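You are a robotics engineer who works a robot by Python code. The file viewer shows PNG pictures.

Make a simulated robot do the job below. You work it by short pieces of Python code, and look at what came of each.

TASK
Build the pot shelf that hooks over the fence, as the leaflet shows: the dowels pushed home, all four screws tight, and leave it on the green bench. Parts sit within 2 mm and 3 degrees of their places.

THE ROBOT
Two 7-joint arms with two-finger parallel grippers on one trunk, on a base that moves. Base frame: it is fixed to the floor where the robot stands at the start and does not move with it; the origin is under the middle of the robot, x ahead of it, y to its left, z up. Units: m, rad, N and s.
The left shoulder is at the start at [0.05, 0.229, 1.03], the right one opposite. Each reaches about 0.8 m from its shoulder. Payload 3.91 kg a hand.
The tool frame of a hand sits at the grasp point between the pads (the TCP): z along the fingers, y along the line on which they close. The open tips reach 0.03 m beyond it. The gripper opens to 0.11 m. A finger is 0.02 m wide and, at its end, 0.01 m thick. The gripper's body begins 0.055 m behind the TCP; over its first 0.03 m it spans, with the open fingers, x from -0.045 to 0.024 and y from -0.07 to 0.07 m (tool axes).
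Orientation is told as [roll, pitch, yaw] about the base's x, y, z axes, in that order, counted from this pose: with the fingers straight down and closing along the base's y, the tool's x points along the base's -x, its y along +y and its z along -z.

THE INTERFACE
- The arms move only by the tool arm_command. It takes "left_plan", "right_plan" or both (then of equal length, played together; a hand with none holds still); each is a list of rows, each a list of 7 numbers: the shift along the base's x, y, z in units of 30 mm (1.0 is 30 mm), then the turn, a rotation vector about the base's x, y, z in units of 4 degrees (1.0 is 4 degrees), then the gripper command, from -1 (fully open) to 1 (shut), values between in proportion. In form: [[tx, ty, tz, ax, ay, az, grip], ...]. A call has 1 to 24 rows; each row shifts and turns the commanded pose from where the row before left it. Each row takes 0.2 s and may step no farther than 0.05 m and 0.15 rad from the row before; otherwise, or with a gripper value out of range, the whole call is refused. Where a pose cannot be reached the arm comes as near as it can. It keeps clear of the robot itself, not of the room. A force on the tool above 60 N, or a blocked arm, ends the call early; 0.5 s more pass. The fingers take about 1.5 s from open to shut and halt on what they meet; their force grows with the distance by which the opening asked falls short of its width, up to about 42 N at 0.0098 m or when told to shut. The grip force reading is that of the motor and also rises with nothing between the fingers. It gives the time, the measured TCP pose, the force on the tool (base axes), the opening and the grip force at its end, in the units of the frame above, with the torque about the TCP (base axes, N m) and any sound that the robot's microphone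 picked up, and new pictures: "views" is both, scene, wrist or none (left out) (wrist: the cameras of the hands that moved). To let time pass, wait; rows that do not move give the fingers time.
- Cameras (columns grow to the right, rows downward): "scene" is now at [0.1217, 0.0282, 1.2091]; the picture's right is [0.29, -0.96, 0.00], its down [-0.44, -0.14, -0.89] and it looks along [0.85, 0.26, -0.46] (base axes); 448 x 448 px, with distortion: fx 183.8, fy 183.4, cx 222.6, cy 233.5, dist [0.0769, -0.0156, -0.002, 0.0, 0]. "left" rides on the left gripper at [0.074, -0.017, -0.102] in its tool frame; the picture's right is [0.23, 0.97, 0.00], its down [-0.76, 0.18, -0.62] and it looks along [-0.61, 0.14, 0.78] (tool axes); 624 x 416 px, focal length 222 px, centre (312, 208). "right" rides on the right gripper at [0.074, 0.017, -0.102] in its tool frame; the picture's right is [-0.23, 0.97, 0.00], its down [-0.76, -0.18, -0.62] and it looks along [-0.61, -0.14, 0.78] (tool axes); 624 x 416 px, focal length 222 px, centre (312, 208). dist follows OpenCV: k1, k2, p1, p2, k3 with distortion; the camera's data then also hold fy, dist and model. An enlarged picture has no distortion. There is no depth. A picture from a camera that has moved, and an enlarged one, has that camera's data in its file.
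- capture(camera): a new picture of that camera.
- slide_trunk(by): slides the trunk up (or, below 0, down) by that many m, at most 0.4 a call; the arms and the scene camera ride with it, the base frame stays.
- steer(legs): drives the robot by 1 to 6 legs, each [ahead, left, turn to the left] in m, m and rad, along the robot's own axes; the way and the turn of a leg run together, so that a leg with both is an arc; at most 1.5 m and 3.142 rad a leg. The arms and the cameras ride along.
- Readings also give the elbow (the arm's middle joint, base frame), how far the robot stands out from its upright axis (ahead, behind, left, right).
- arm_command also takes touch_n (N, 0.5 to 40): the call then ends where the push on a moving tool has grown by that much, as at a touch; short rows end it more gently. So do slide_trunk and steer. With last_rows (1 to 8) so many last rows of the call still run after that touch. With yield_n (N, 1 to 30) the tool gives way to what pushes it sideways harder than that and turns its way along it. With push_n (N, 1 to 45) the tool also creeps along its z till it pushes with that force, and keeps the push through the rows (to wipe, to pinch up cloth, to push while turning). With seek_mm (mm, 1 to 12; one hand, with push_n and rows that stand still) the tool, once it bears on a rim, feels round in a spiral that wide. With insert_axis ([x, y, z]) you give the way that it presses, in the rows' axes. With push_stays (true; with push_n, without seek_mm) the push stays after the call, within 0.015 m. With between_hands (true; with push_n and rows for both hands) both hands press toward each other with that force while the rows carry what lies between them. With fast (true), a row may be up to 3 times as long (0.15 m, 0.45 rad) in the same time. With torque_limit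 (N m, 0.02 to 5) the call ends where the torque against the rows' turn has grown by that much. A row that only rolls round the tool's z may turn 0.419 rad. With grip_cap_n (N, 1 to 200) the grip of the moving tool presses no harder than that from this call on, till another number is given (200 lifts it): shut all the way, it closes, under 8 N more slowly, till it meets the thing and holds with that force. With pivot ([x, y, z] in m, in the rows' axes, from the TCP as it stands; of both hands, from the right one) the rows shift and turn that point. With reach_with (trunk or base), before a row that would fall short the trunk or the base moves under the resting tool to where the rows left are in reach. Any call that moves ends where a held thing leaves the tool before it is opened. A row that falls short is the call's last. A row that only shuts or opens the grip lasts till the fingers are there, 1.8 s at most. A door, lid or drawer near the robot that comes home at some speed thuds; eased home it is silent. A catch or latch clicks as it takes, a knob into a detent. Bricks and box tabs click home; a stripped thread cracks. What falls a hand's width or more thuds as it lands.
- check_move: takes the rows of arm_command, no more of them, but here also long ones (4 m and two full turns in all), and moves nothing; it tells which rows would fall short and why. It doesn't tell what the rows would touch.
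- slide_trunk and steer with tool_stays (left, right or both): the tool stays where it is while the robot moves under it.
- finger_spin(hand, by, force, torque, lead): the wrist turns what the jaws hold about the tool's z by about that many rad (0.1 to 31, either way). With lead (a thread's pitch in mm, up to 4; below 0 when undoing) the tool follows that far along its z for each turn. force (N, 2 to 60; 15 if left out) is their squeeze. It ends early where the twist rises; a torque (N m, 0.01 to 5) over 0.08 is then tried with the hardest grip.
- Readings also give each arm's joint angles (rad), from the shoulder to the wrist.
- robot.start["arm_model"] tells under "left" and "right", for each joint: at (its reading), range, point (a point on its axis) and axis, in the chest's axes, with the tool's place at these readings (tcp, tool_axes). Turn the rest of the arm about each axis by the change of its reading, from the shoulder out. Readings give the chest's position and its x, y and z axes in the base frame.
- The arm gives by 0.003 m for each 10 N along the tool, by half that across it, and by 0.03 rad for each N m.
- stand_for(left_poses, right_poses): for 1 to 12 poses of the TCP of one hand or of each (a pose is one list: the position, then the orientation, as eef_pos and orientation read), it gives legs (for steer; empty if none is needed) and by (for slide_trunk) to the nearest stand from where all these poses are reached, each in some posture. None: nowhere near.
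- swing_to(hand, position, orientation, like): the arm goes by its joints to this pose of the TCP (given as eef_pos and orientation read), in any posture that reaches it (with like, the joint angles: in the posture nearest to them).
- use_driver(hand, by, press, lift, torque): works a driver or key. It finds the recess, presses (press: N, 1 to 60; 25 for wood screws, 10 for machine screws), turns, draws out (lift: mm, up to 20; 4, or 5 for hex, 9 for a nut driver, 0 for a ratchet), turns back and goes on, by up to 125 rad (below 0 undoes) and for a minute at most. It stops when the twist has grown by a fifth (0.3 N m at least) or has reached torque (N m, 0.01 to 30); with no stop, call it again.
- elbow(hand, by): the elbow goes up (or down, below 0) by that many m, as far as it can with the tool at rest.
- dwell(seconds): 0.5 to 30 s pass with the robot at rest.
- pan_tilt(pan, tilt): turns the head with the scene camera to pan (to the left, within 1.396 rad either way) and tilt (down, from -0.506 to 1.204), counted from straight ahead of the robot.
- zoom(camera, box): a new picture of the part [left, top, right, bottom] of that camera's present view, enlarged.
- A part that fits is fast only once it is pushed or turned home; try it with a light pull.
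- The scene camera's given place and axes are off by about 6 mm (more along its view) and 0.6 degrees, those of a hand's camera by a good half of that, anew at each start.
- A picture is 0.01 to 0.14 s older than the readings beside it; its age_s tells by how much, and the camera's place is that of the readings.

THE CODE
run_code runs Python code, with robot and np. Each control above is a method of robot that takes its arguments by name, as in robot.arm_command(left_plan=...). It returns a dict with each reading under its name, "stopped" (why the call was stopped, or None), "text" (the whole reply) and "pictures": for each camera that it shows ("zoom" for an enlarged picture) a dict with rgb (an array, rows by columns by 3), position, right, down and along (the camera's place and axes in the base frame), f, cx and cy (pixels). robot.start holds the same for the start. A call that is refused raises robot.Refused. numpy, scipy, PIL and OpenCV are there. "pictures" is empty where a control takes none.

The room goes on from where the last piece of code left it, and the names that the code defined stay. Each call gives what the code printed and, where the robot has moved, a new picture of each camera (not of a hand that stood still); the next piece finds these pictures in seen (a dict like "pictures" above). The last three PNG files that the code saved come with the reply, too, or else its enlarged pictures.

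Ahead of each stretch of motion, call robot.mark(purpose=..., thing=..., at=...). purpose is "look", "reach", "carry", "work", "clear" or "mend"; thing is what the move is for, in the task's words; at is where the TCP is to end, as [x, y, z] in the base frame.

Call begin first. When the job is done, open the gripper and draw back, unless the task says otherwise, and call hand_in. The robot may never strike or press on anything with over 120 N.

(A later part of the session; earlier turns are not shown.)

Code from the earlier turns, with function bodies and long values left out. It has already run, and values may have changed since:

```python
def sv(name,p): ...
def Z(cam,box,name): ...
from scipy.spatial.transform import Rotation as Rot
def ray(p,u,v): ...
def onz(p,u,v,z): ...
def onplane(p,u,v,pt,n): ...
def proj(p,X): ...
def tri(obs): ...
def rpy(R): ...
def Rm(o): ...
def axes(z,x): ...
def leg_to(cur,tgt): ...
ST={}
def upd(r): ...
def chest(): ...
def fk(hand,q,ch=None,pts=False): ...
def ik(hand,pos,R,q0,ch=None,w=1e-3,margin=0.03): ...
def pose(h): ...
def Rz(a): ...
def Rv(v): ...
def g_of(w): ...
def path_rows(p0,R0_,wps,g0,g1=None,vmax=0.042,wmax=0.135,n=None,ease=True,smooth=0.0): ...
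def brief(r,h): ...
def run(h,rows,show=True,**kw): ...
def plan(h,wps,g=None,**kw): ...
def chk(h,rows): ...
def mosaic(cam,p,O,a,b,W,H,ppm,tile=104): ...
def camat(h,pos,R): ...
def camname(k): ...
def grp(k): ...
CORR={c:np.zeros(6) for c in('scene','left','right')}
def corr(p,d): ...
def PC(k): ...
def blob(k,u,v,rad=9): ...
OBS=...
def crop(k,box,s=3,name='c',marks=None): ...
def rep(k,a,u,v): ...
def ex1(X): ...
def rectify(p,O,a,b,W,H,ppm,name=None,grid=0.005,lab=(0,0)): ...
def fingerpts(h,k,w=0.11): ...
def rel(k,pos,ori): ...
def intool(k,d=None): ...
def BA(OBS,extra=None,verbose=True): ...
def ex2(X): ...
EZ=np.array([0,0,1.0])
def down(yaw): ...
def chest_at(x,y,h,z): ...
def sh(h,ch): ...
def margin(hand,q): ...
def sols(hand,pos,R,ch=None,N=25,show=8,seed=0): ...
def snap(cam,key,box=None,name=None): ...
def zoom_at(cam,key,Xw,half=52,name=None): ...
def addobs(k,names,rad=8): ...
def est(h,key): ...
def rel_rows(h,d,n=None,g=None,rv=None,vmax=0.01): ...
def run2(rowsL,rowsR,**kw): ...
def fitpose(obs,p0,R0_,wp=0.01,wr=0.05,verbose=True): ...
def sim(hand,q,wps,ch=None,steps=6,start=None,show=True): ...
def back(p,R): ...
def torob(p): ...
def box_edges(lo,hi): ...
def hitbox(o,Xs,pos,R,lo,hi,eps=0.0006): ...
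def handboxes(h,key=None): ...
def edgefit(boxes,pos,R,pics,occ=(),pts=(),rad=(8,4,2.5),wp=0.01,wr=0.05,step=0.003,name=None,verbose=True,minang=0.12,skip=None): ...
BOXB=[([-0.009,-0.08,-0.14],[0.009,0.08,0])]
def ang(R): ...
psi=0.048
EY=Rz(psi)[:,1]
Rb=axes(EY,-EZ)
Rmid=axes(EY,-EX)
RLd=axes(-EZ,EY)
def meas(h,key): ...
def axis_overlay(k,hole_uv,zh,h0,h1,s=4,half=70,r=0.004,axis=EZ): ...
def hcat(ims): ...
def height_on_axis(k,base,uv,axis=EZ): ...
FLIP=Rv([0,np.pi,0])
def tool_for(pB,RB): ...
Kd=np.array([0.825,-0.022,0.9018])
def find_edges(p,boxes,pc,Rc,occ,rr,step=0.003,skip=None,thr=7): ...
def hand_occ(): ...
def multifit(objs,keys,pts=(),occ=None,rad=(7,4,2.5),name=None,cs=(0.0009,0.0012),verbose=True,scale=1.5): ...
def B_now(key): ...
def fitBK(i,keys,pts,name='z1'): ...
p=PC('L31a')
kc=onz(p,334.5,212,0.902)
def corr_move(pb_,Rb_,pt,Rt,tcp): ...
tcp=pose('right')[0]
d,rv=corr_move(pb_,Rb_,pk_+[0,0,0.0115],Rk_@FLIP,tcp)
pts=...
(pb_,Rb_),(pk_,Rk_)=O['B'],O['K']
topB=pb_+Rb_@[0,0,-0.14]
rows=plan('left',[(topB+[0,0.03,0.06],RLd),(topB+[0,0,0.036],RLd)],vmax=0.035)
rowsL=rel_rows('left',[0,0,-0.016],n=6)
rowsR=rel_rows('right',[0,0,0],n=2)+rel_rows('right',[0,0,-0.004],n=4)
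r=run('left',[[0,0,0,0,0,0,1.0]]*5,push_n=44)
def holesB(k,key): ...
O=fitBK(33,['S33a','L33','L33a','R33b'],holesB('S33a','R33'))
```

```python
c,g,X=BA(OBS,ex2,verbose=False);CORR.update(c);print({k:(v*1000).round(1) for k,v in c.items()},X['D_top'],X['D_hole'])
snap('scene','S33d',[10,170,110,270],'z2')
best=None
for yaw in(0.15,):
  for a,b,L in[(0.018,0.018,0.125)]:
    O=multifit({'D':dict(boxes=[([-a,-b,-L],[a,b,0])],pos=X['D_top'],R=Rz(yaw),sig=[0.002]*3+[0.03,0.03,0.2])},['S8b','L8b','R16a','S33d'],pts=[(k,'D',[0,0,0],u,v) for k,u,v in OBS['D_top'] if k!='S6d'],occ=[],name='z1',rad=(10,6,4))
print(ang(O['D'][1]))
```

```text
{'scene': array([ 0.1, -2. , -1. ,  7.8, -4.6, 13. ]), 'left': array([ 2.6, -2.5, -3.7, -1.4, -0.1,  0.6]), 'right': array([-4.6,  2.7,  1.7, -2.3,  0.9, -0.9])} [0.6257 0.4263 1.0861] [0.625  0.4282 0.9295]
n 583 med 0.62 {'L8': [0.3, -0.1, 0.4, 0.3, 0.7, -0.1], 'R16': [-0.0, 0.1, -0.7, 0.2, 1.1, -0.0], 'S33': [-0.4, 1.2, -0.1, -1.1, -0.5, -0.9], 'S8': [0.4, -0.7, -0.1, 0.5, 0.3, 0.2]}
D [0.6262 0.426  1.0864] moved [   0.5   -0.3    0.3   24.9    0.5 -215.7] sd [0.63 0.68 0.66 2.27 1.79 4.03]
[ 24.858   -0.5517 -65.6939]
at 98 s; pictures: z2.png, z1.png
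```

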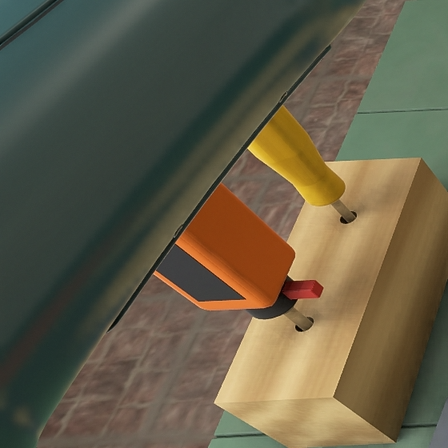

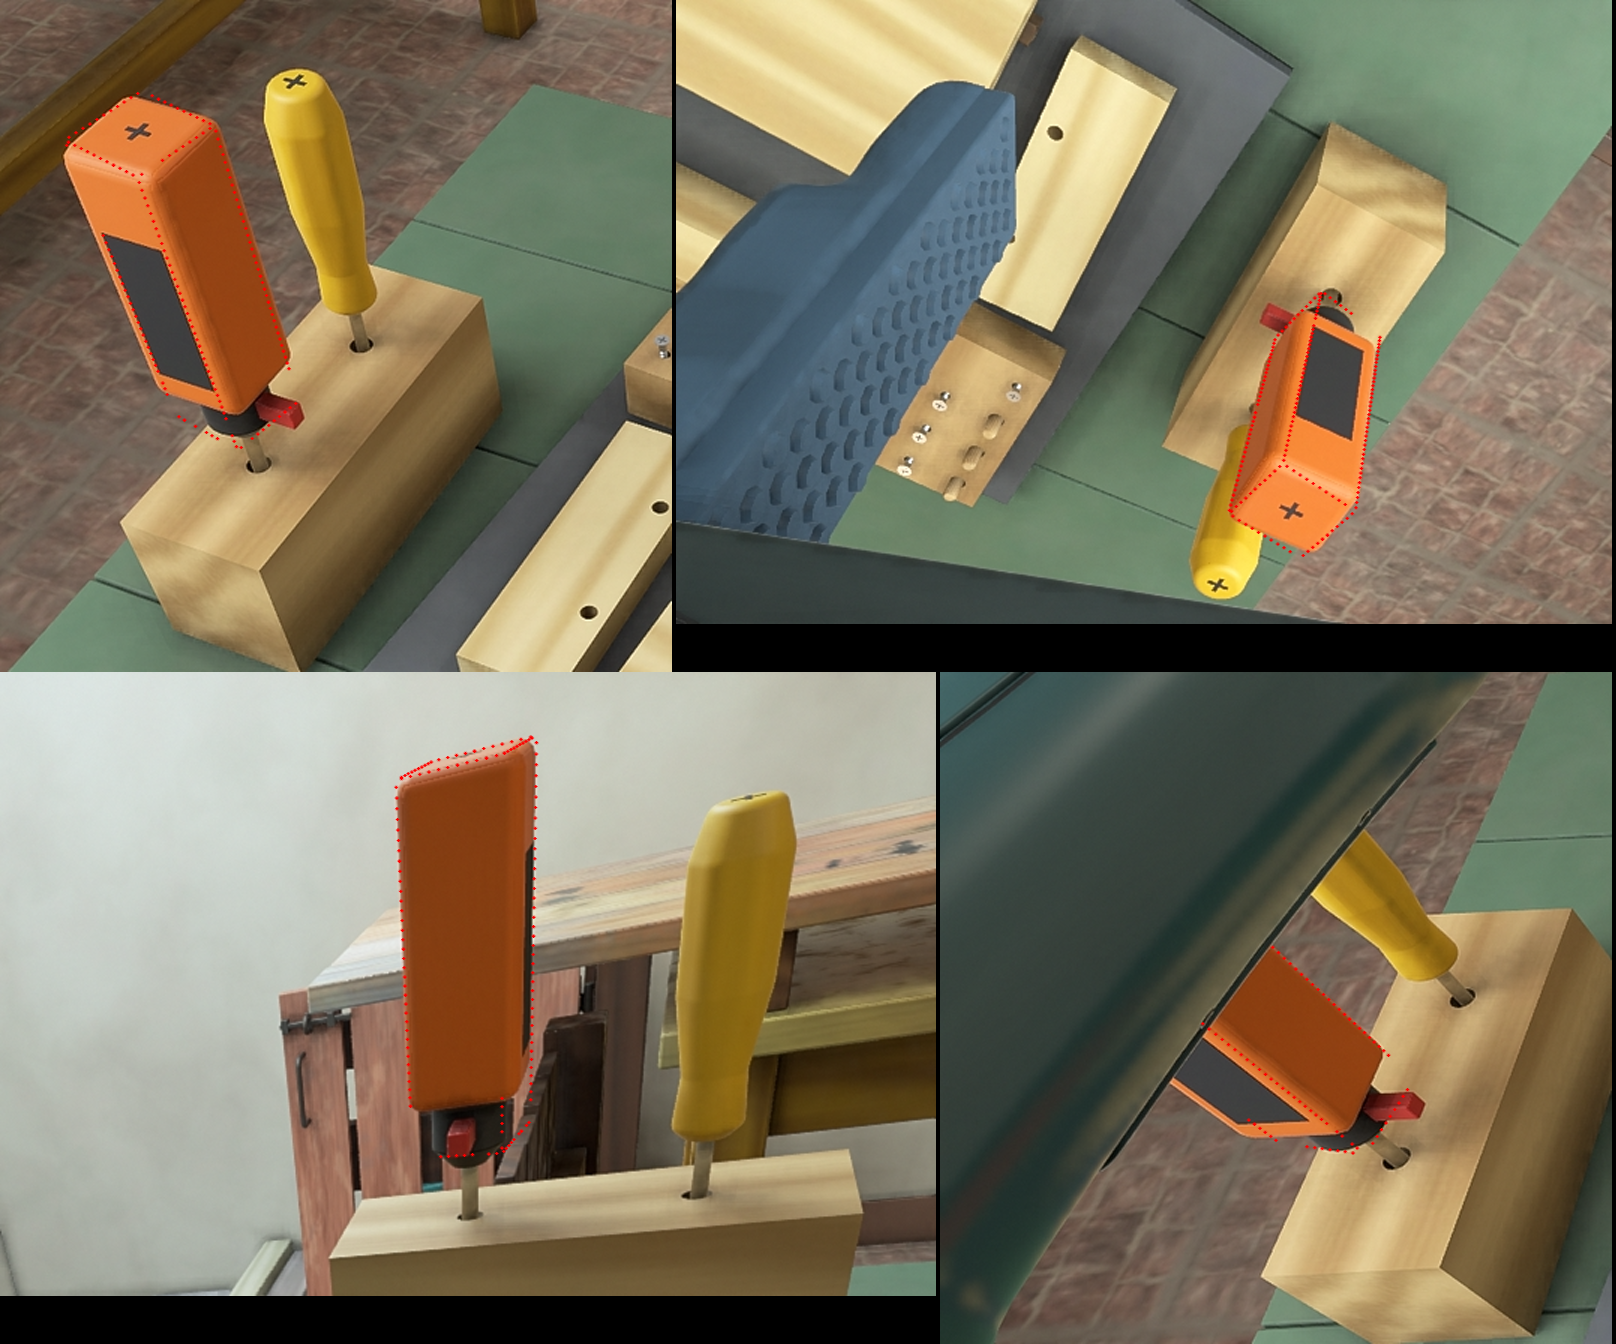

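```python
pD,RD=O['D'];RD=Rv([0.02,0,0])@Rz(-0.066)
RLdrv=RD@axes(-EZ,[0,1,0]);gD=pD-RD[:,2]*0.045
print(gD)
robot.mark(purpose='reach',thing='electric driver',at=list(gD))
p0,R0_=pose('left');R0_=RLd
rows=rel_rows('left',[0,0,0.022],n=1)+path_rows(p0,R0_,[(p0+[0,0.01,0.03],RLd),([0.76,0.2,1.15],RLd),(gD+RD[:,2]*0.115+[0.015,-0.03,0],RLdrv),(gD+RD[:,2]*0.09,RLdrv)],1.0,vmax=0.04)
for k,x in enumerate(rows): x[6]=1.0 if k<3 else g_of(0.062)
c=chk('left',rows)
if 'every row' in c['text']: r=run('left',rows);brief(r,'right')
snap('left','L34');snap('right','R34');snap('scene','S34')
zoom_at('scene','S34a',[Kd+[-0.04,0,0.03]],55);snap('right','R34b',[190,0,330,93],'z2');zoom_at('left','L34a',[pD-EZ*0.03],100,'z3')
O2=fitBK(34,['S34a','R34b','R34'],holesB('S34a','R34'))
```

```text
[0.6262 0.4269 1.0414]
every row is in reach
t=101.9 stop=None 
 left pos=[0.6273, 0.427, 1.1332] ori=[0.002, 0.022, -1.635] F=[-0.7, -0.5, -0.1] M=[0.01, 0.03, -0.03] w=0.062 gf=0.1 q=[1.531, 1.588, -1.29, 2.03, 1.66, -1.794, -1.166] el=[0.3589, 0.5361, 1.2561]
 extra {"left joints allow a turn about the tool's z of": [1.745, -4.014]}
t=101.9 stop=None 
 right pos=[0.8264, -0.0578, 0.9807] ori=[-2.618, -1.569, -2.048] F=[-0.3, 0.5, -3.0] M=[0.07, 0.04, 0.0] w=0.0176 gf=42.3 q=[0.698, 0.173, -0.375, 0.838, 1.95, -1.482, -1.67] el=[0.5407, -0.2789, 1.0277]
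 extra {"left joints allow a turn about the tool's z of": [1.745, -4.014]}
n 515 med 0.15 {'R34': [-0.2, 0.9, -0.3, -0.0, 0.1, -0.1], 'S34': [-0.4, 0.4, 0.1, -0.6, -0.4, 0.0]}
B [ 0.8254 -0.0219  0.9013] moved [ 0.3  1.8 -2.2  2.5 -3.6  0.6] sd [0.68 0.74 0.59 1.8  2.41 2.84]
K [ 0.824  -0.0221  0.9019] moved [-1.  -0.1  0.1  0.   0.1  2.8] sd [0.71 0.76 0.4  0.79 0.79 1.57]
B in K [ 1.43  0.06 -0.6 ] angles [ 0.3 -5.3 -8.4] K yaw 53.8
at 102 s; pictures: scene, right, left, z2.png, z3.png, z1.png
```

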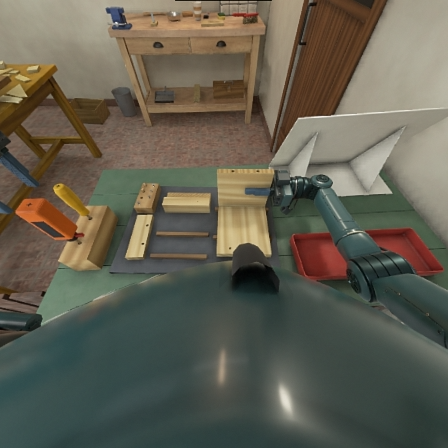

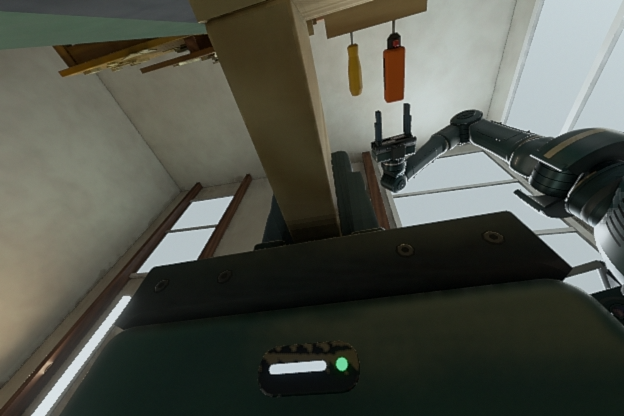

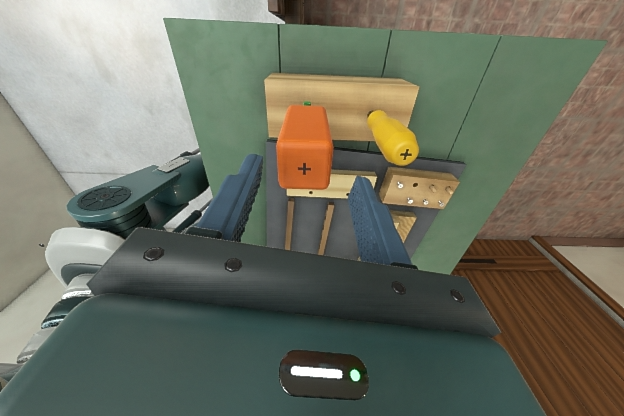

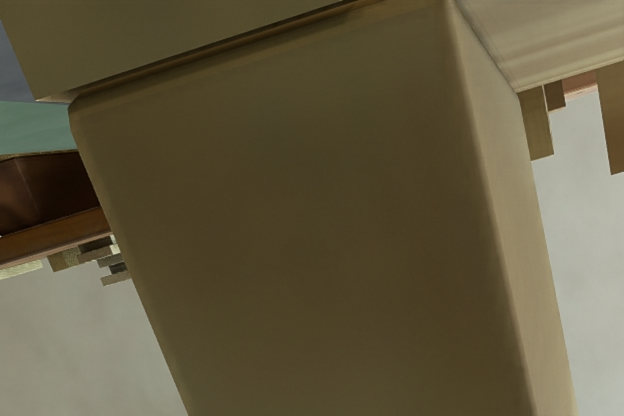

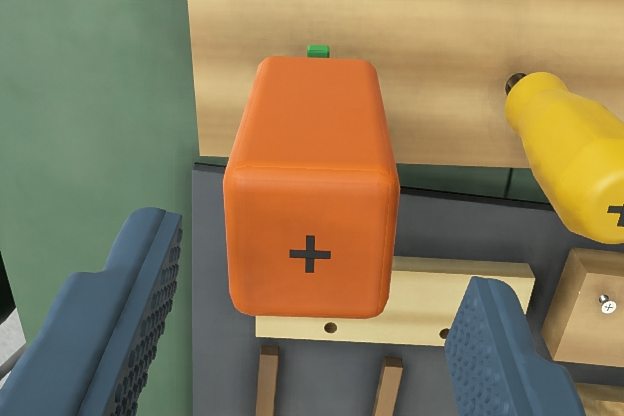

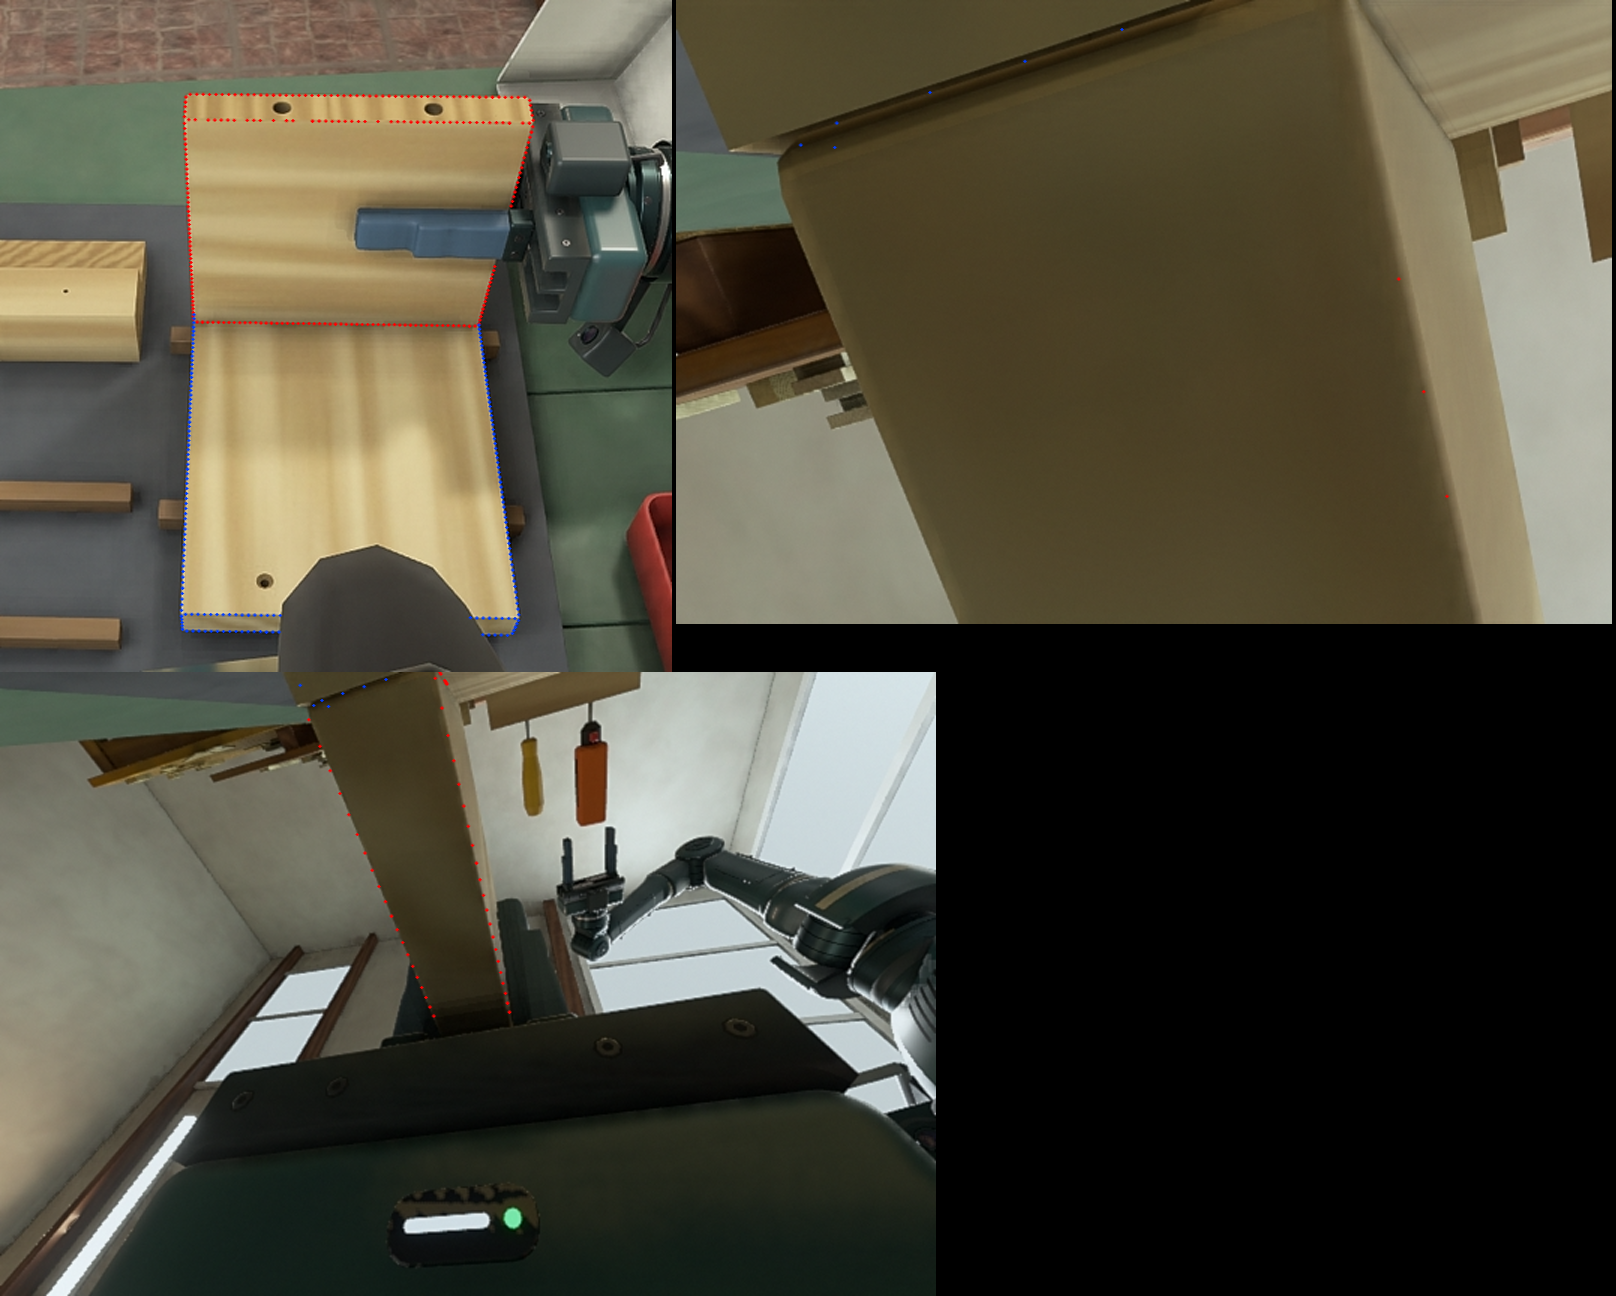

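```python
p=intool('R34b')
print('K corner',onplane(p,35,101,[0,0,-0.0463],[0,0,1]),'B outer',onplane(p,72,140,[0,0,-0.0456],[0,0,1]),'B inner',onplane(p,478,130,[0,0,-0.0463],[0,0,1]))
robot.mark(purpose='carry',thing='floor board and back',at=[0.668,0.125,0.935])
r=run('right',rel_rows('right',[0,0,0.02],n=4)+rel_rows('right',[0,0,0],n=2))
snap('right','R35b',[190,0,330,93],'z2');snap('right','R35');zoom_at('scene','S35a',[Kd+[-0.04,0,0.03]],55,'z1');
```

```text
K corner [ 0.0777 -0.0094 -0.0463] B outer [ 0.0762 -0.0088 -0.0456] B inner [ 0.0725  0.009  -0.0463]
t=103.2 stop=None 
 right pos=[0.8249, -0.0577, 0.9983] ori=[-1.005, -1.565, 2.623] F=[0.4, -0.1, -4.9] M=[-0.12, -0.28, 0.03] w=0.0176 gf=42.5 q=[0.686, 0.192, -0.37, 0.932, 1.946, -1.463, -1.599] el=[0.5377, -0.2841, 1.0246]
 extra {'left_mean force': [0.17, 0.38, 0.48], 'right_mean force': [0.09, -0.09, -4.79], "right joints allow a turn about the tool's z of": [4.887, -1.396]}
at 103 s; pictures: scene, right, z2.png, z1.png
```

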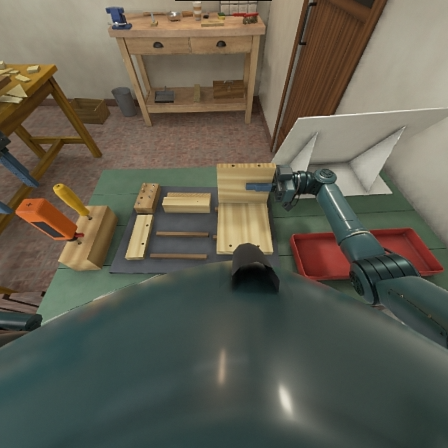

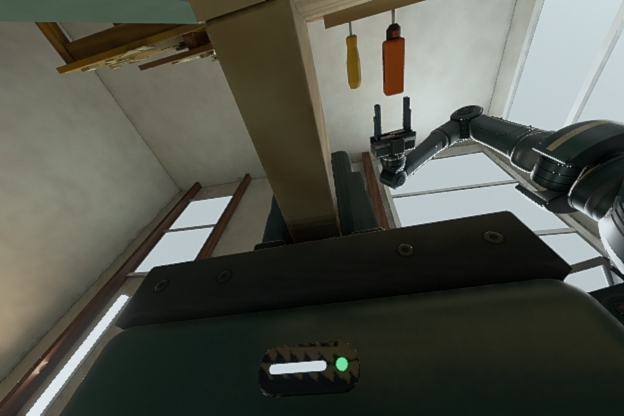

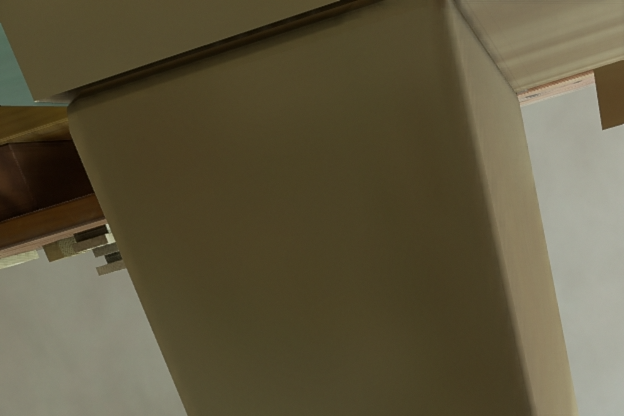

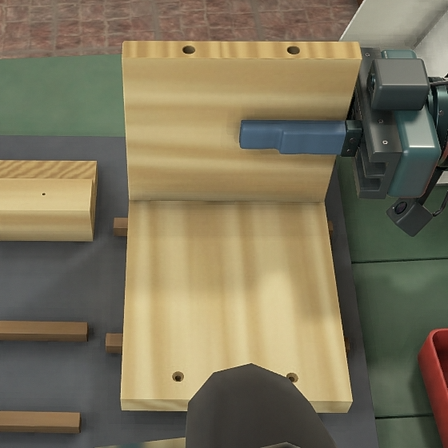

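```python
t1=tri([(PC('L33'),221,188),(PC('S34'),291,236)]);t2=tri([(PC('L33'),125,190),(PC('S34'),297,274)]);print(t1,t2)
ch=chest();print(ch[0])
q=np.array(ST['right_joint angles'])
def seg_clear(q):
    _,_,pts_=fk('right',q,pts=True);E,W=pts_[3],pts_[5];s_=np.linspace(0,1,30)[:,None];S=E+(W-E)*s_
    L=(S-t2[0])@Rz(0.135);lo=np.array([0,-0.42,-0.05]);hi=np.array([0.14,0,0]);return np.linalg.norm(L-np.clip(L,lo,hi),axis=1).min()
for yc in(0.12,0.15,0.18):
    pd_,Rd_=tool_for(np.array([0.667,yc,0.8725+0.14]),Rz(psi))
    qd=sim('right',q,[([0.76,-0.02,1.05],Rmid),(pd_+[0,0,0.05],Rd_),(pd_,Rd_)],show=False);print(yc,pd_,qd.round(2),fk('right',qd,pts=True)[2][3],seg_clear(qd))
    for dy in(-0.055,0.055):
        ql,e,er=ik('left',np.array([0.667,yc+dy,1.03+0.035+0.16]),RLd,[1.7,0.5,-1.4,1.8,1.7,-1.8,0]);print('   left',ql.round(2),round(e,4),margin('left',ql).min().round(2))
```

```text
(array([ 0.7189, -0.1803,  0.8754]), [0.0063, 0.0063]) (array([ 0.5885, -0.1847,  0.9007]), [0.008, 0.008])
[0.2842 0.0003 1.2496]
0.12 [0.6688 0.0862 0.9361] [ 0.42  0.3  -0.93  1.44  2.15 -0.83  1.46] [ 0.4612 -0.308   0.9791] 0.05117732883544404
   left [ 1.79  0.47 -1.29  1.84  1.88 -1.88 -0.06] 0.0 0.13
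   left [ 1.77  0.8  -1.25  1.97  1.9  -1.94 -0.26] 0.0 0.07
0.15 [0.6688 0.1162 0.9361] [ 0.43  0.23 -0.95  1.4   2.12 -0.8   1.47] [ 0.468  -0.2854  0.9769] 0.056526553777041744
   left [ 1.79  0.56 -1.28  1.88  1.89 -1.89 -0.1 ] 0.0 0.11
   left [ 1.77  0.89 -1.24  1.98  1.89 -1.95 -0.33] 0.0 0.05
0.18 [0.6688 0.1462 0.9361] [ 0.45  0.15 -0.97  1.34  2.09 -0.77  1.47] [ 0.4742 -0.2614  0.9763] 0.06517258248245432
   left [ 1.78  0.65 -1.26  1.92  1.89 -1.91 -0.15] 0.0 0.1
   left [ 1.76  0.98 -1.24  1.98  1.89 -1.97 -0.42] 0.0 0.04
at 103 s; pictures: none, as the robot has not moved
```

```python
pd_,Rd_=tool_for(np.array([0.667,0.162,0.8725+0.14]),Rz(psi))
p0,R0_=pose('right')
rows=plan('right',[(p0+[-0.01,0.005,0.02],Rv(EY*0.2)@Rb),([0.76,0.0,1.05],Rmid),(pd_+[0.01,-0.015,0.06],Rv(-EY*0.25)@Rd_),(pd_+[0,0,0.035],Rd_)],vmax=0.03,wmax=0.13)
c=chk('right',rows);print(len(rows))
if 'every row' in c['text']: r=run('right',rows)
print(seg_clear(np.array(ST['right_joint angles'])))
```

```text
every row is in reach
26
t=109.6 stop=None 
 right pos=[0.6718, 0.1282, 0.9731] ori=[-0.88, 1.565, -2.405] F=[-0.4, 0.5, -5.1] M=[-0.18, 0.25, 0.03] w=0.0176 gf=41.6 q=[0.478, 0.22, -0.963, 1.475, 2.054, -0.744, 1.609] el=[0.4812, -0.2822, 0.9821]
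 extra {"right joints allow a turn about the tool's z of": [1.745, -4.712]}
0.0798320148750878
at 110 s; pictures: scene, right
```

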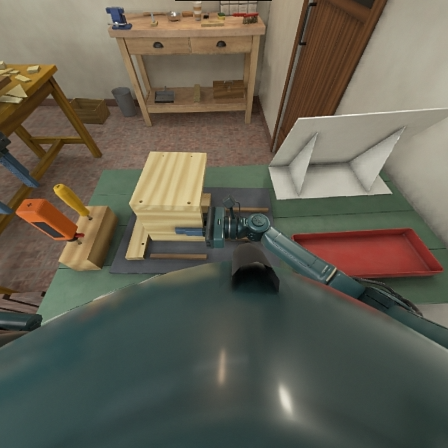

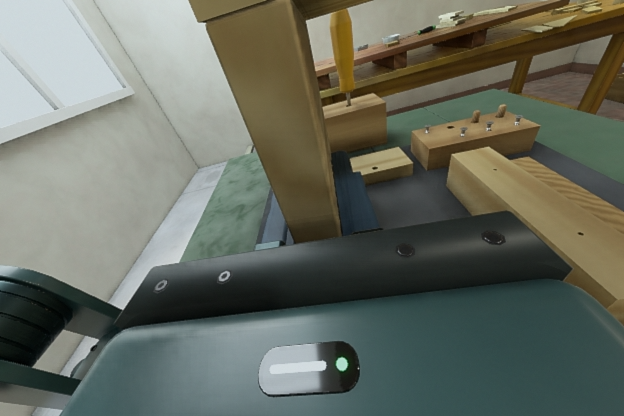

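```python
r=upd(robot.elbow(hand='right',by=0.05));brief(r,'right');print(seg_clear(np.array(ST['right_joint angles'])))
BOXKB=[([-0.009,-0.08,0],[0.191,0.08,0.018])]   # the back, in the floor board's frame
snap('left','L36');snap('right','R36');snap('scene','S36')
pb_,Rb_=B_now('R36');zoom_at('scene','S36a',[pb_+[0.04,0,-0.04]],62)
O=multifit({'B':dict(boxes=BOXB,pos=pb_,R=Rb_,sig=[0.002]*3+[0.006]*3),'K':dict(boxes=BOXKB,pos=pb_,R=Rb_,sig=[0.002]*3+[0.01]*3)},['S36a','R36'],name='z1')
print(ang(O['B'][1]),ang(O['K'][1]),ang(Rb_))
```

```text
t=110.7 stop=None 
 right pos=[0.6716, 0.1284, 0.9736] ori=[-0.407, 1.563, -1.929] F=[0.1, -0.4, -5.6] M=[-0.17, 0.27, 0.03] w=0.0176 gf=42.1 q=[0.726, 0.326, -1.326, 1.471, 2.583, -0.552, 1.309] el=[0.5302, -0.3128, 1.0319]
0.09743119374579541
n 605 med 0.09 {'R36': [-0.3, 0.1, 0.1, 0.0, -0.1, 0.1], 'S36': [0.3, 0.1, 0.2, 0.2, 0.2, -0.3]}
B [0.6714 0.1646 1.0496] moved [ 1.3  1.  -0.2  0.6  3.  -2.8] sd [0.65 0.68 0.81 2.4  1.99 2.4 ]
K [0.6701 0.1638 1.0513] moved [-0.   0.2  1.5  1.5  3.9 -8.5] sd [0.7  0.7  0.62 2.08 1.57 1.5 ]
[-3.6247  4.3534 49.1155] [-2.6404  5.1844 43.3453] [-4.3443  1.4054 51.871 ]
at 111 s; pictures: scene, right, z1.png
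```

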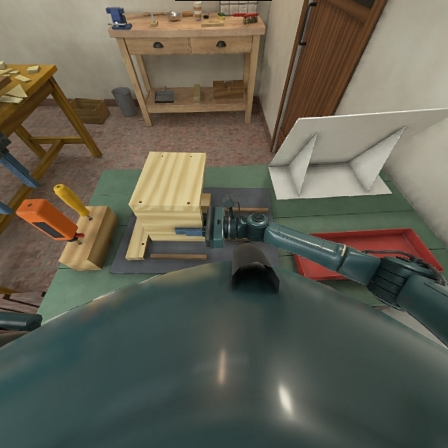

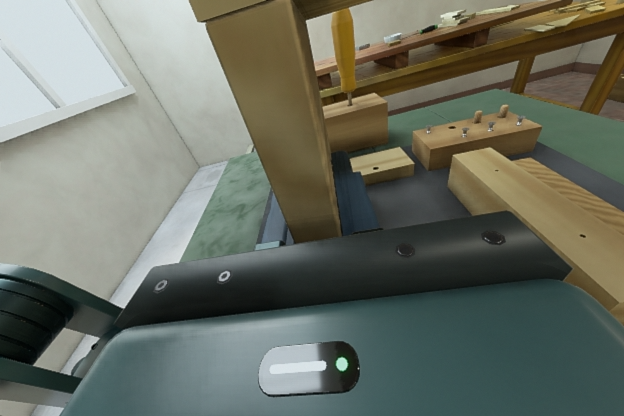

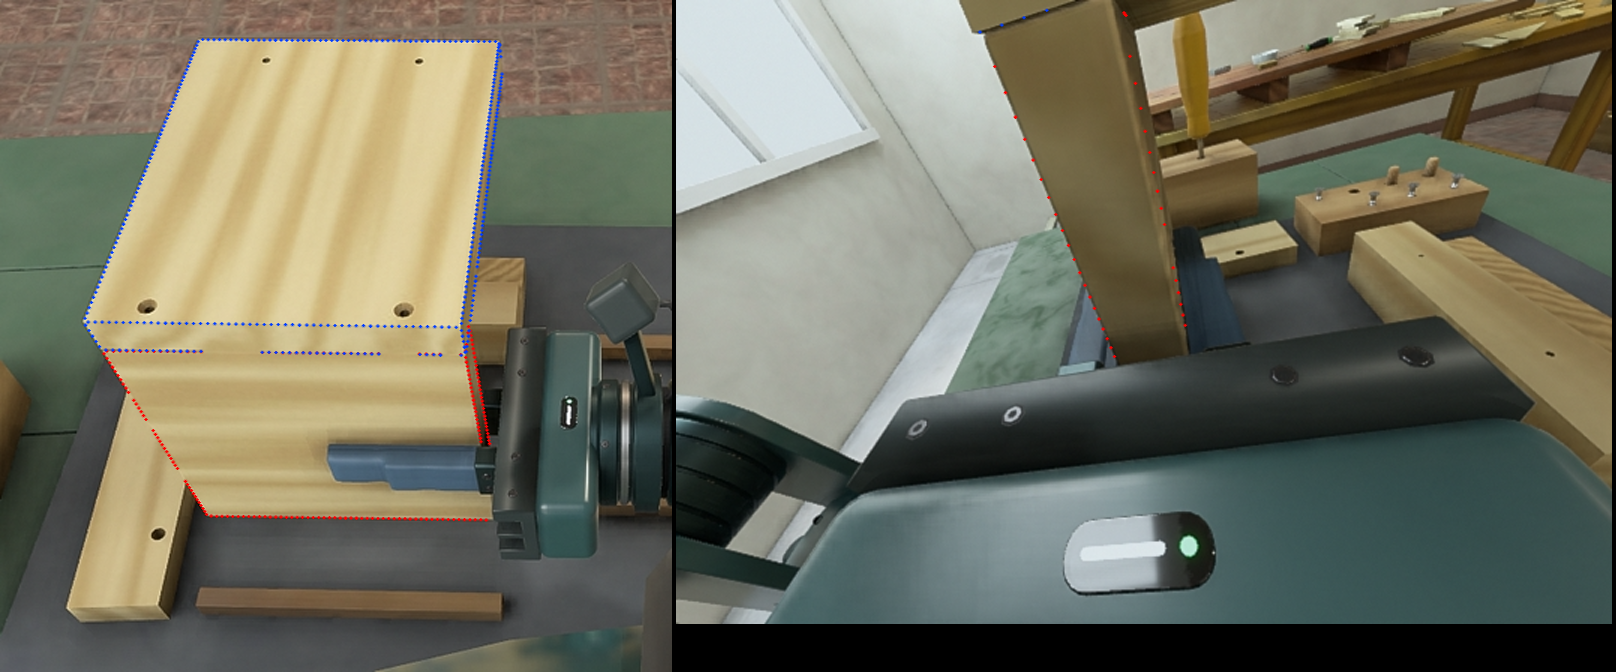

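```python
Dt=onz(PC('L34a'),310,254,1.0861);pl,Rl=est('left','L34a');print(Dt,pl,Rl.T@(Dt-pl))
dL=(Dt-RD[:,2]*0.045)-pl;print(dL)
robot.mark(purpose='reach',thing='electric driver',at=list(gD))
rowsL=rel_rows('left',dL,n=6)
rowsR=rel_rows('right',[-0.002,0,-0.033],n=6,rv=[0.0035,-0.0045,0])
r=run2(rowsL,rowsR)
r=run('right',rel_rows('right',[0,0,-0.009],n=5),touch_n=6)
rowsL=[[0,0,0,0,0,0,1.0]]*5;rowsR=rel_rows('right',[0,0,-0.0012],n=1)
r=run2(rowsL,rowsR)
snap('left','L37');snap('right','R37');snap('scene','S37')
```

```text
[0.6257 0.4271 1.0861] [0.6284 0.4275 1.1311] [-0.0016 -0.0028  0.045 ]
[-0.0027  0.0005 -0.09  ]
t=112.3 stop=None 
 left pos=[0.6225, 0.4258, 1.0407] ori=[0.001, 0.023, -1.631] F=[0.4, -0.1, -0.4] M=[0.0, 0.01, 0.01] w=0.062 gf=0.0 q=[1.356, 1.627, -1.435, 2.073, 1.522, -1.504, -1.164] el=[0.3464, 0.5391, 1.2538]
 right pos=[0.6685, 0.1296, 0.9418] ori=[-0.544, 1.564, -2.064] F=[0.3, 0.5, -4.4] M=[-0.14, 0.25, -0.02] w=0.0176 gf=41.9 q=[0.613, 0.276, -1.227, 1.377, 2.464, -0.644, 1.3] el=[0.5083, -0.2992, 1.0101]
 extra {"left joints allow a turn about the tool's z of": [1.745, -4.014], "right joints allow a turn about the tool's z of": [1.92, -4.538]}
t=114.0 stop=stopped in row 5 (right hand): the force on the tool changed by as much as was asked; the commanded pose now lies on the row's line, as far along as the tool got 
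 right pos=[0.6689, 0.1283, 0.9346] ori=[0.053, 1.568, -1.477] F=[0.9, 0.0, -3.3] M=[0.03, 0.22, -0.09] w=0.0176 gf=42.3 q=[0.579, 0.258, -1.187, 1.354, 2.426, -0.667, 1.297] el=[0.5007, -0.2943, 0.9989]
 extra {"right joints allow a turn about the tool's z of": [1.92, -4.538], 'stopped in row 5 (right hand)': "the force on the tool changed by as much as was asked; the commanded pose now lies on the row's line, as far along as the tool got"}
t=115.1 stop=None 
 left pos=[0.6247, 0.4257, 1.0413] ori=[0.005, 0.02, -1.632] F=[2.7, 0.7, 0.0] M=[0.0, -0.3, -0.01] w=0.0453 gf=41.0 q=[1.356, 1.628, -1.435, 2.075, 1.522, -1.499, -1.164] el=[0.3464, 0.5391, 1.2538]
 right pos=[0.67, 0.1287, 0.9344] ori=[2.149, 1.565, 0.617] F=[2.4, -0.6, 3.9] M=[-0.54, 0.11, 0.11] w=0.0176 gf=41.6 q=[0.576, 0.257, -1.182, 1.347, 2.428, -0.672, 1.286] el=[0.5004, -0.2946, 0.998]
 extra {'left_mean force': [1.35, -0.25, -0.12], 'right_mean force': [1.15, -0.5, 2.34], "left joints allow a turn about the tool's z of": [1.745, -4.014], "right joints allow a turn about the tool's z of": [1.92, -4.538]}
at 116 s; pictures: scene, right, left
```

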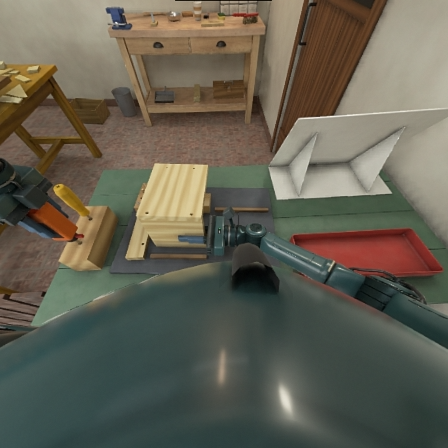

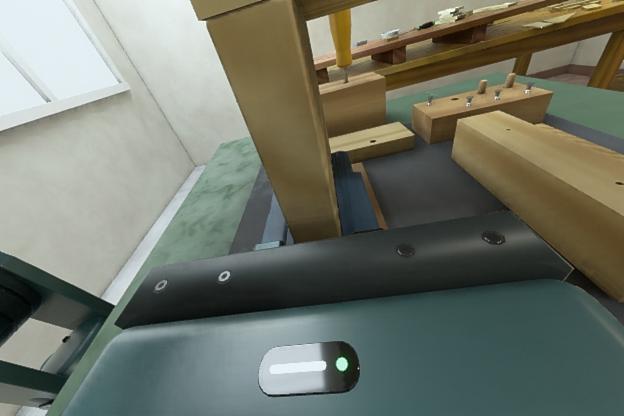

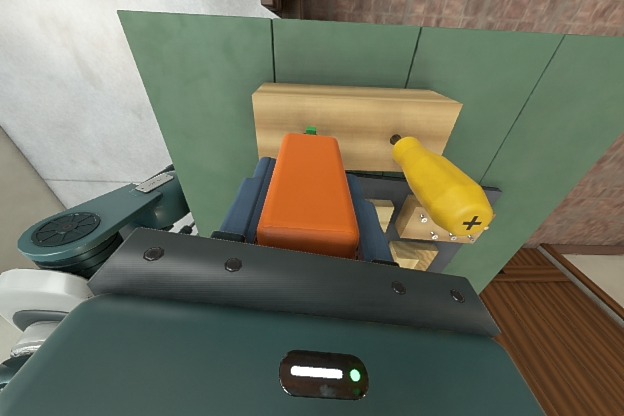

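```python
snap('left','L37a',[230,110,410,270],'z2');snap('scene','S37b',[0,160,100,260],'z3')
pb_,Rb_=B_now('R37');zoom_at('scene','S37a',[pb_+[0.04,0,-0.04]],62)
O=multifit({'B':dict(boxes=BOXB,pos=pb_,R=Rb_,sig=[0.002]*3+[0.006]*3),'K':dict(boxes=BOXKB,pos=pb_,R=Rb_,sig=[0.002]*3+[0.01]*3)},['S37a','R37'],name=None)
print(ang(O['B'][1]),ang(O['K'][1]),ang(Rb_))
```

```text
n 586 med 0.11 {'R37': [0.0, -0.6, -0.2, 0.1, -0.0, 0.0], 'S37': [0.5, 0.7, 0.1, -0.5, 0.1, -0.1]}
B [0.6694 0.1634 1.0106] moved [ 1.3  1.1 -1.  -4.7  0.6 -1.9] sd [0.68 0.7  0.96 2.7  2.22 2.57]
K [0.6684 0.1628 1.012 ] moved [ 0.4  0.6  0.4 -5.4  4.1 -5.2] sd [0.75 0.71 0.68 2.31 1.63 1.5 ]
[ 1.8087 -6.6417 40.6979] [ 1.2265 -3.0391 37.3356] [ 6.4513 -7.3867 42.5298]
at 121 s; pictures: z2.png, z3.png
```

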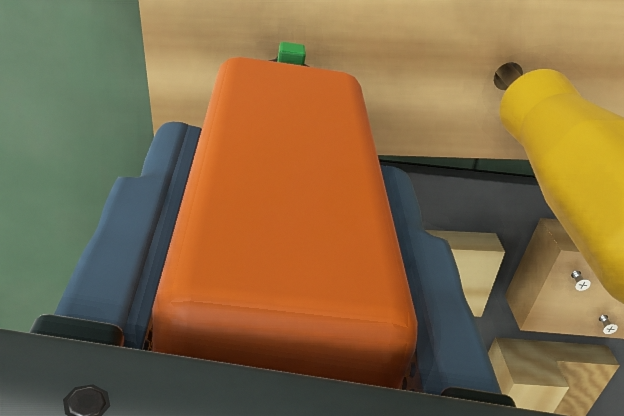

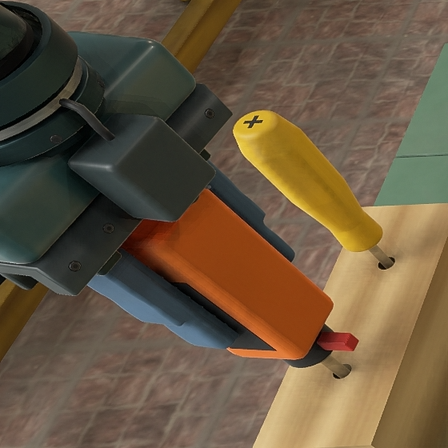

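```python
robot.mark(purpose='carry',thing='electric driver',at=[0.80,0.331,1.10])
r=run('left',rel_rows('left',[0.0015,0,0.01],n=1)+rel_rows('left',RD[:,2]*0.065,n=4));brief(r,'right')
snap('left','L38');snap('right','R38');snap('scene','S38')
pl,Rl=pose('left');tip=pl+Rl@[0,0,0.14]
zoom_at('scene','S38a',[tip],45,'z1');zoom_at('left','L38a',[tip],52,'z2');zoom_at('right','R38a',[tip],60,'z3')
```

```text
t=122.6 stop=None 
 left pos=[0.6233, 0.4247, 1.1147] ori=[0.0, 0.022, -1.632] F=[-0.3, 0.3, -3.1] M=[-0.01, 0.02, 0.01] w=0.0429 gf=38.6 q=[1.454, 1.609, -1.272, 2.059, 1.639, -1.738, -1.159] el=[0.3499, 0.5376, 1.2583]
 extra {"left joints allow a turn about the tool's z of": [1.745, -4.014]}
t=122.6 stop=None 
 right pos=[0.6704, 0.1286, 0.9341] ori=[2.372, 1.564, 0.843] F=[3.3, 0.6, 2.1] M=[-0.25, 0.08, -0.02] w=0.0176 gf=41.7 q=[0.574, 0.255, -1.178, 1.344, 2.429, -0.679, 1.283] el=[0.5015, -0.29, 1.001]
 extra {"left joints allow a turn about the tool's z of": [1.745, -4.014]}
at 123 s; pictures: scene, right, left, z1.png, z2.png, z3.png
```

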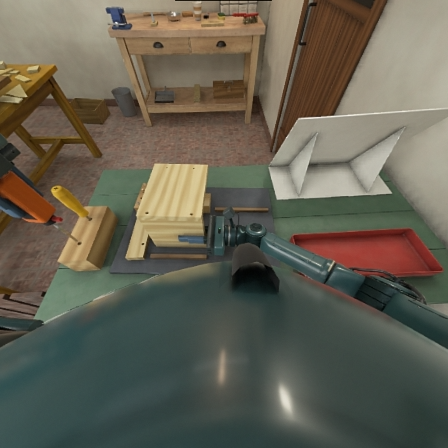

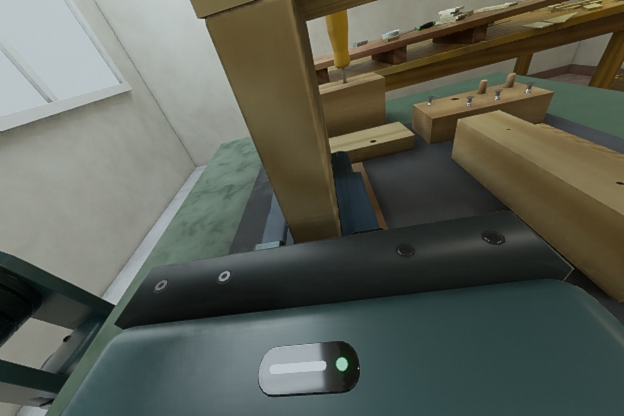

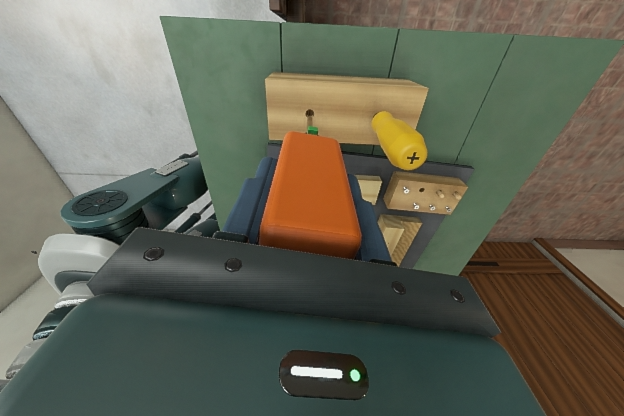

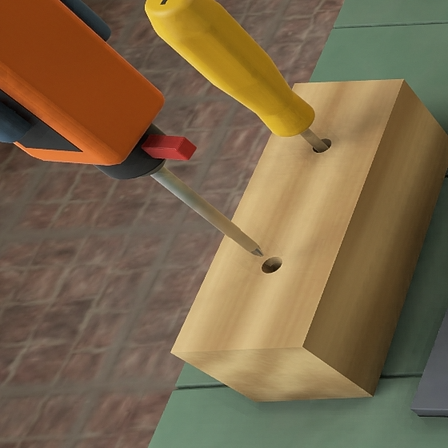

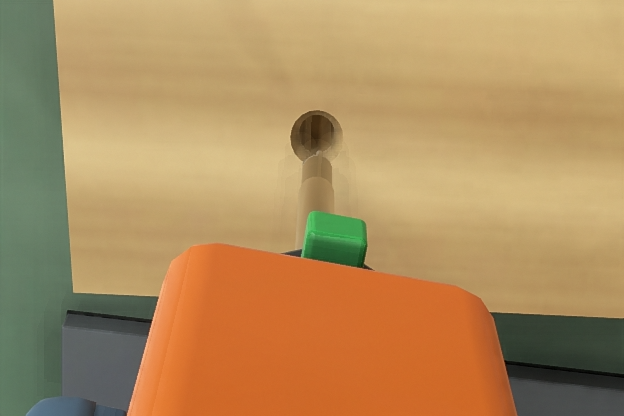

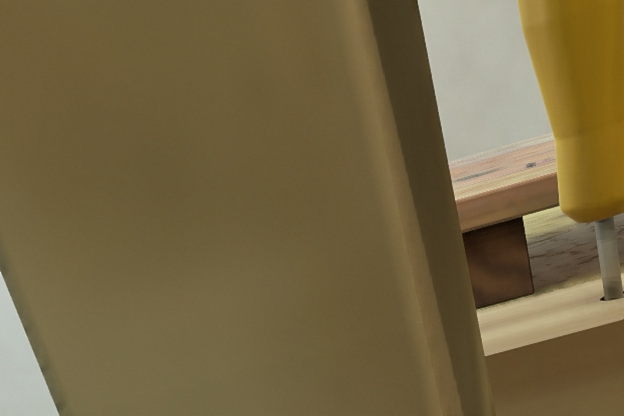

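```python
tp,e=tri([(PC('S38a'),262,255),(PC('L38a'),319,151)]);pl,Rl=meas('left','L38a');print(tp,e,'tip in tool',Rl.T@(tp-pl))
for zt_ in(0.172,0.175,0.178): print(zt_,onplane(intool('L38a'),319,151,[0,0,zt_],[0,0,1]))
o,d=ray(PC('S38a'),155,172);print('chuck end',Rl.T@(onplane(PC('S38a'),155,172,pl,Rl[:,1])-pl))
print('hole',tri([(PC('S38a'),272,264),(PC('L38a'),316.5,135)]))
zoom_at('left','L38b',[X['s2']],60,'z1');zoom_at('right','R38b',[X['s2']],70,'z2');zoom_at('scene','S38b',[X['s2']],38,'z3')
for k in('L38b','R38b','S38b'): print(k,proj(PC(k),[X[n] for n in('s1','s2','s3','s4')]).round().tolist())
```

```text
[0.6246 0.4284 0.9397] [0.0001, 0.0001] tip in tool [-0.0002  0.0007  0.175 ]
0.172 [0.0005 0.0002 0.172 ]
0.175 [-0.0004  0.0004  0.175 ]
0.178 [-0.0012  0.0005  0.178 ]
chuck end [ 0.0008 -0.      0.0941]
hole (array([0.6241, 0.4288, 0.9301]), [0.0002, 0.0002])
L38b [[257.0, 120.0], [310.0, 207.0], [394.0, 216.0], [481.0, 221.0]]
R38b [[129.0, 208.0], [311.0, 208.0], [444.0, 179.0], [578.0, 145.0]]
S38b [[157.0, 259.0], [222.0, 221.0], [235.0, 185.0], [244.0, 151.0]]
at 123 s; pictures: z1.png, z2.png, z3.png
```

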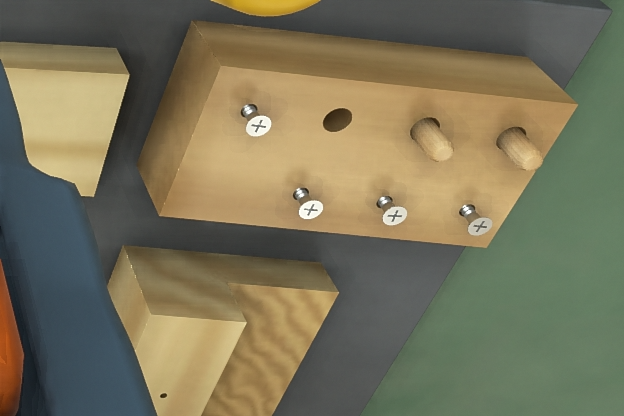

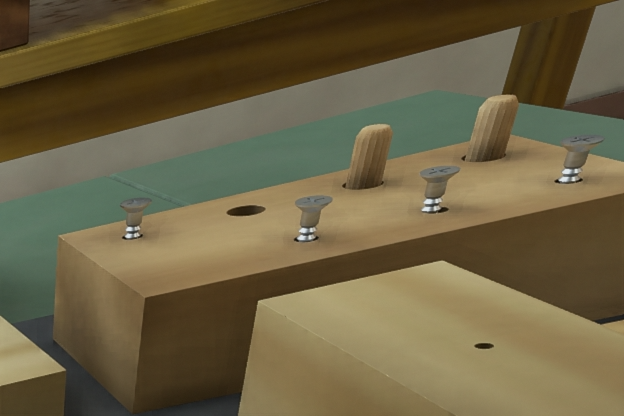

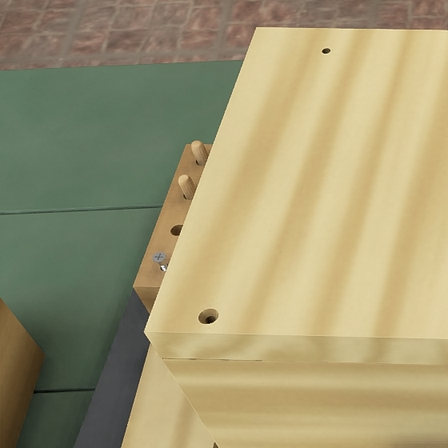

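```python
LT=0.175
s1,e=tri([(PC('L38b'),258.5,125.5),(PC('R38b'),135,202),(PC('S38b'),159.5,257)]);print(s1,e)
robot.mark(purpose='reach',thing='screw',at=list(s1+[0,0,LT+0.007]))
rows=plan('left',[([0.64,0.37,1.135],RLd),([0.72,0.335,1.135],RLd),(s1+[-0.005,0,LT+0.022],RLd),(s1+[0,0,LT+0.007],RLd)],vmax=0.035)
r=run('left',rows)
snap('left','L39');pl,Rl=pose('left');tip=pl+Rl@[0,0,LT]
zoom_at('left','L39a',[tip],52,'z1');zoom_at('right','R39a',[tip],52,'z2');zoom_at('scene','S39a',[tip],38,'z3');
```

```text
[0.8017 0.3303 0.9126] [0.0003, 0.0005, 0.0005]
t=125.3 stop=None 
 left pos=[0.8034, 0.331, 1.0952] ori=[0.0, 0.004, -1.522] F=[0.6, -0.3, -3.4] M=[-0.01, 0.02, 0.0] w=0.0424 gf=36.3 q=[1.477, 0.948, -1.328, 1.48, 1.497, -1.733, -0.986] el=[0.535, 0.4625, 1.2395]
 extra {"left joints allow a turn about the tool's z of": [1.92, -4.014]}
at 128 s; pictures: scene, right, left, z1.png, z2.png, z3.png
```

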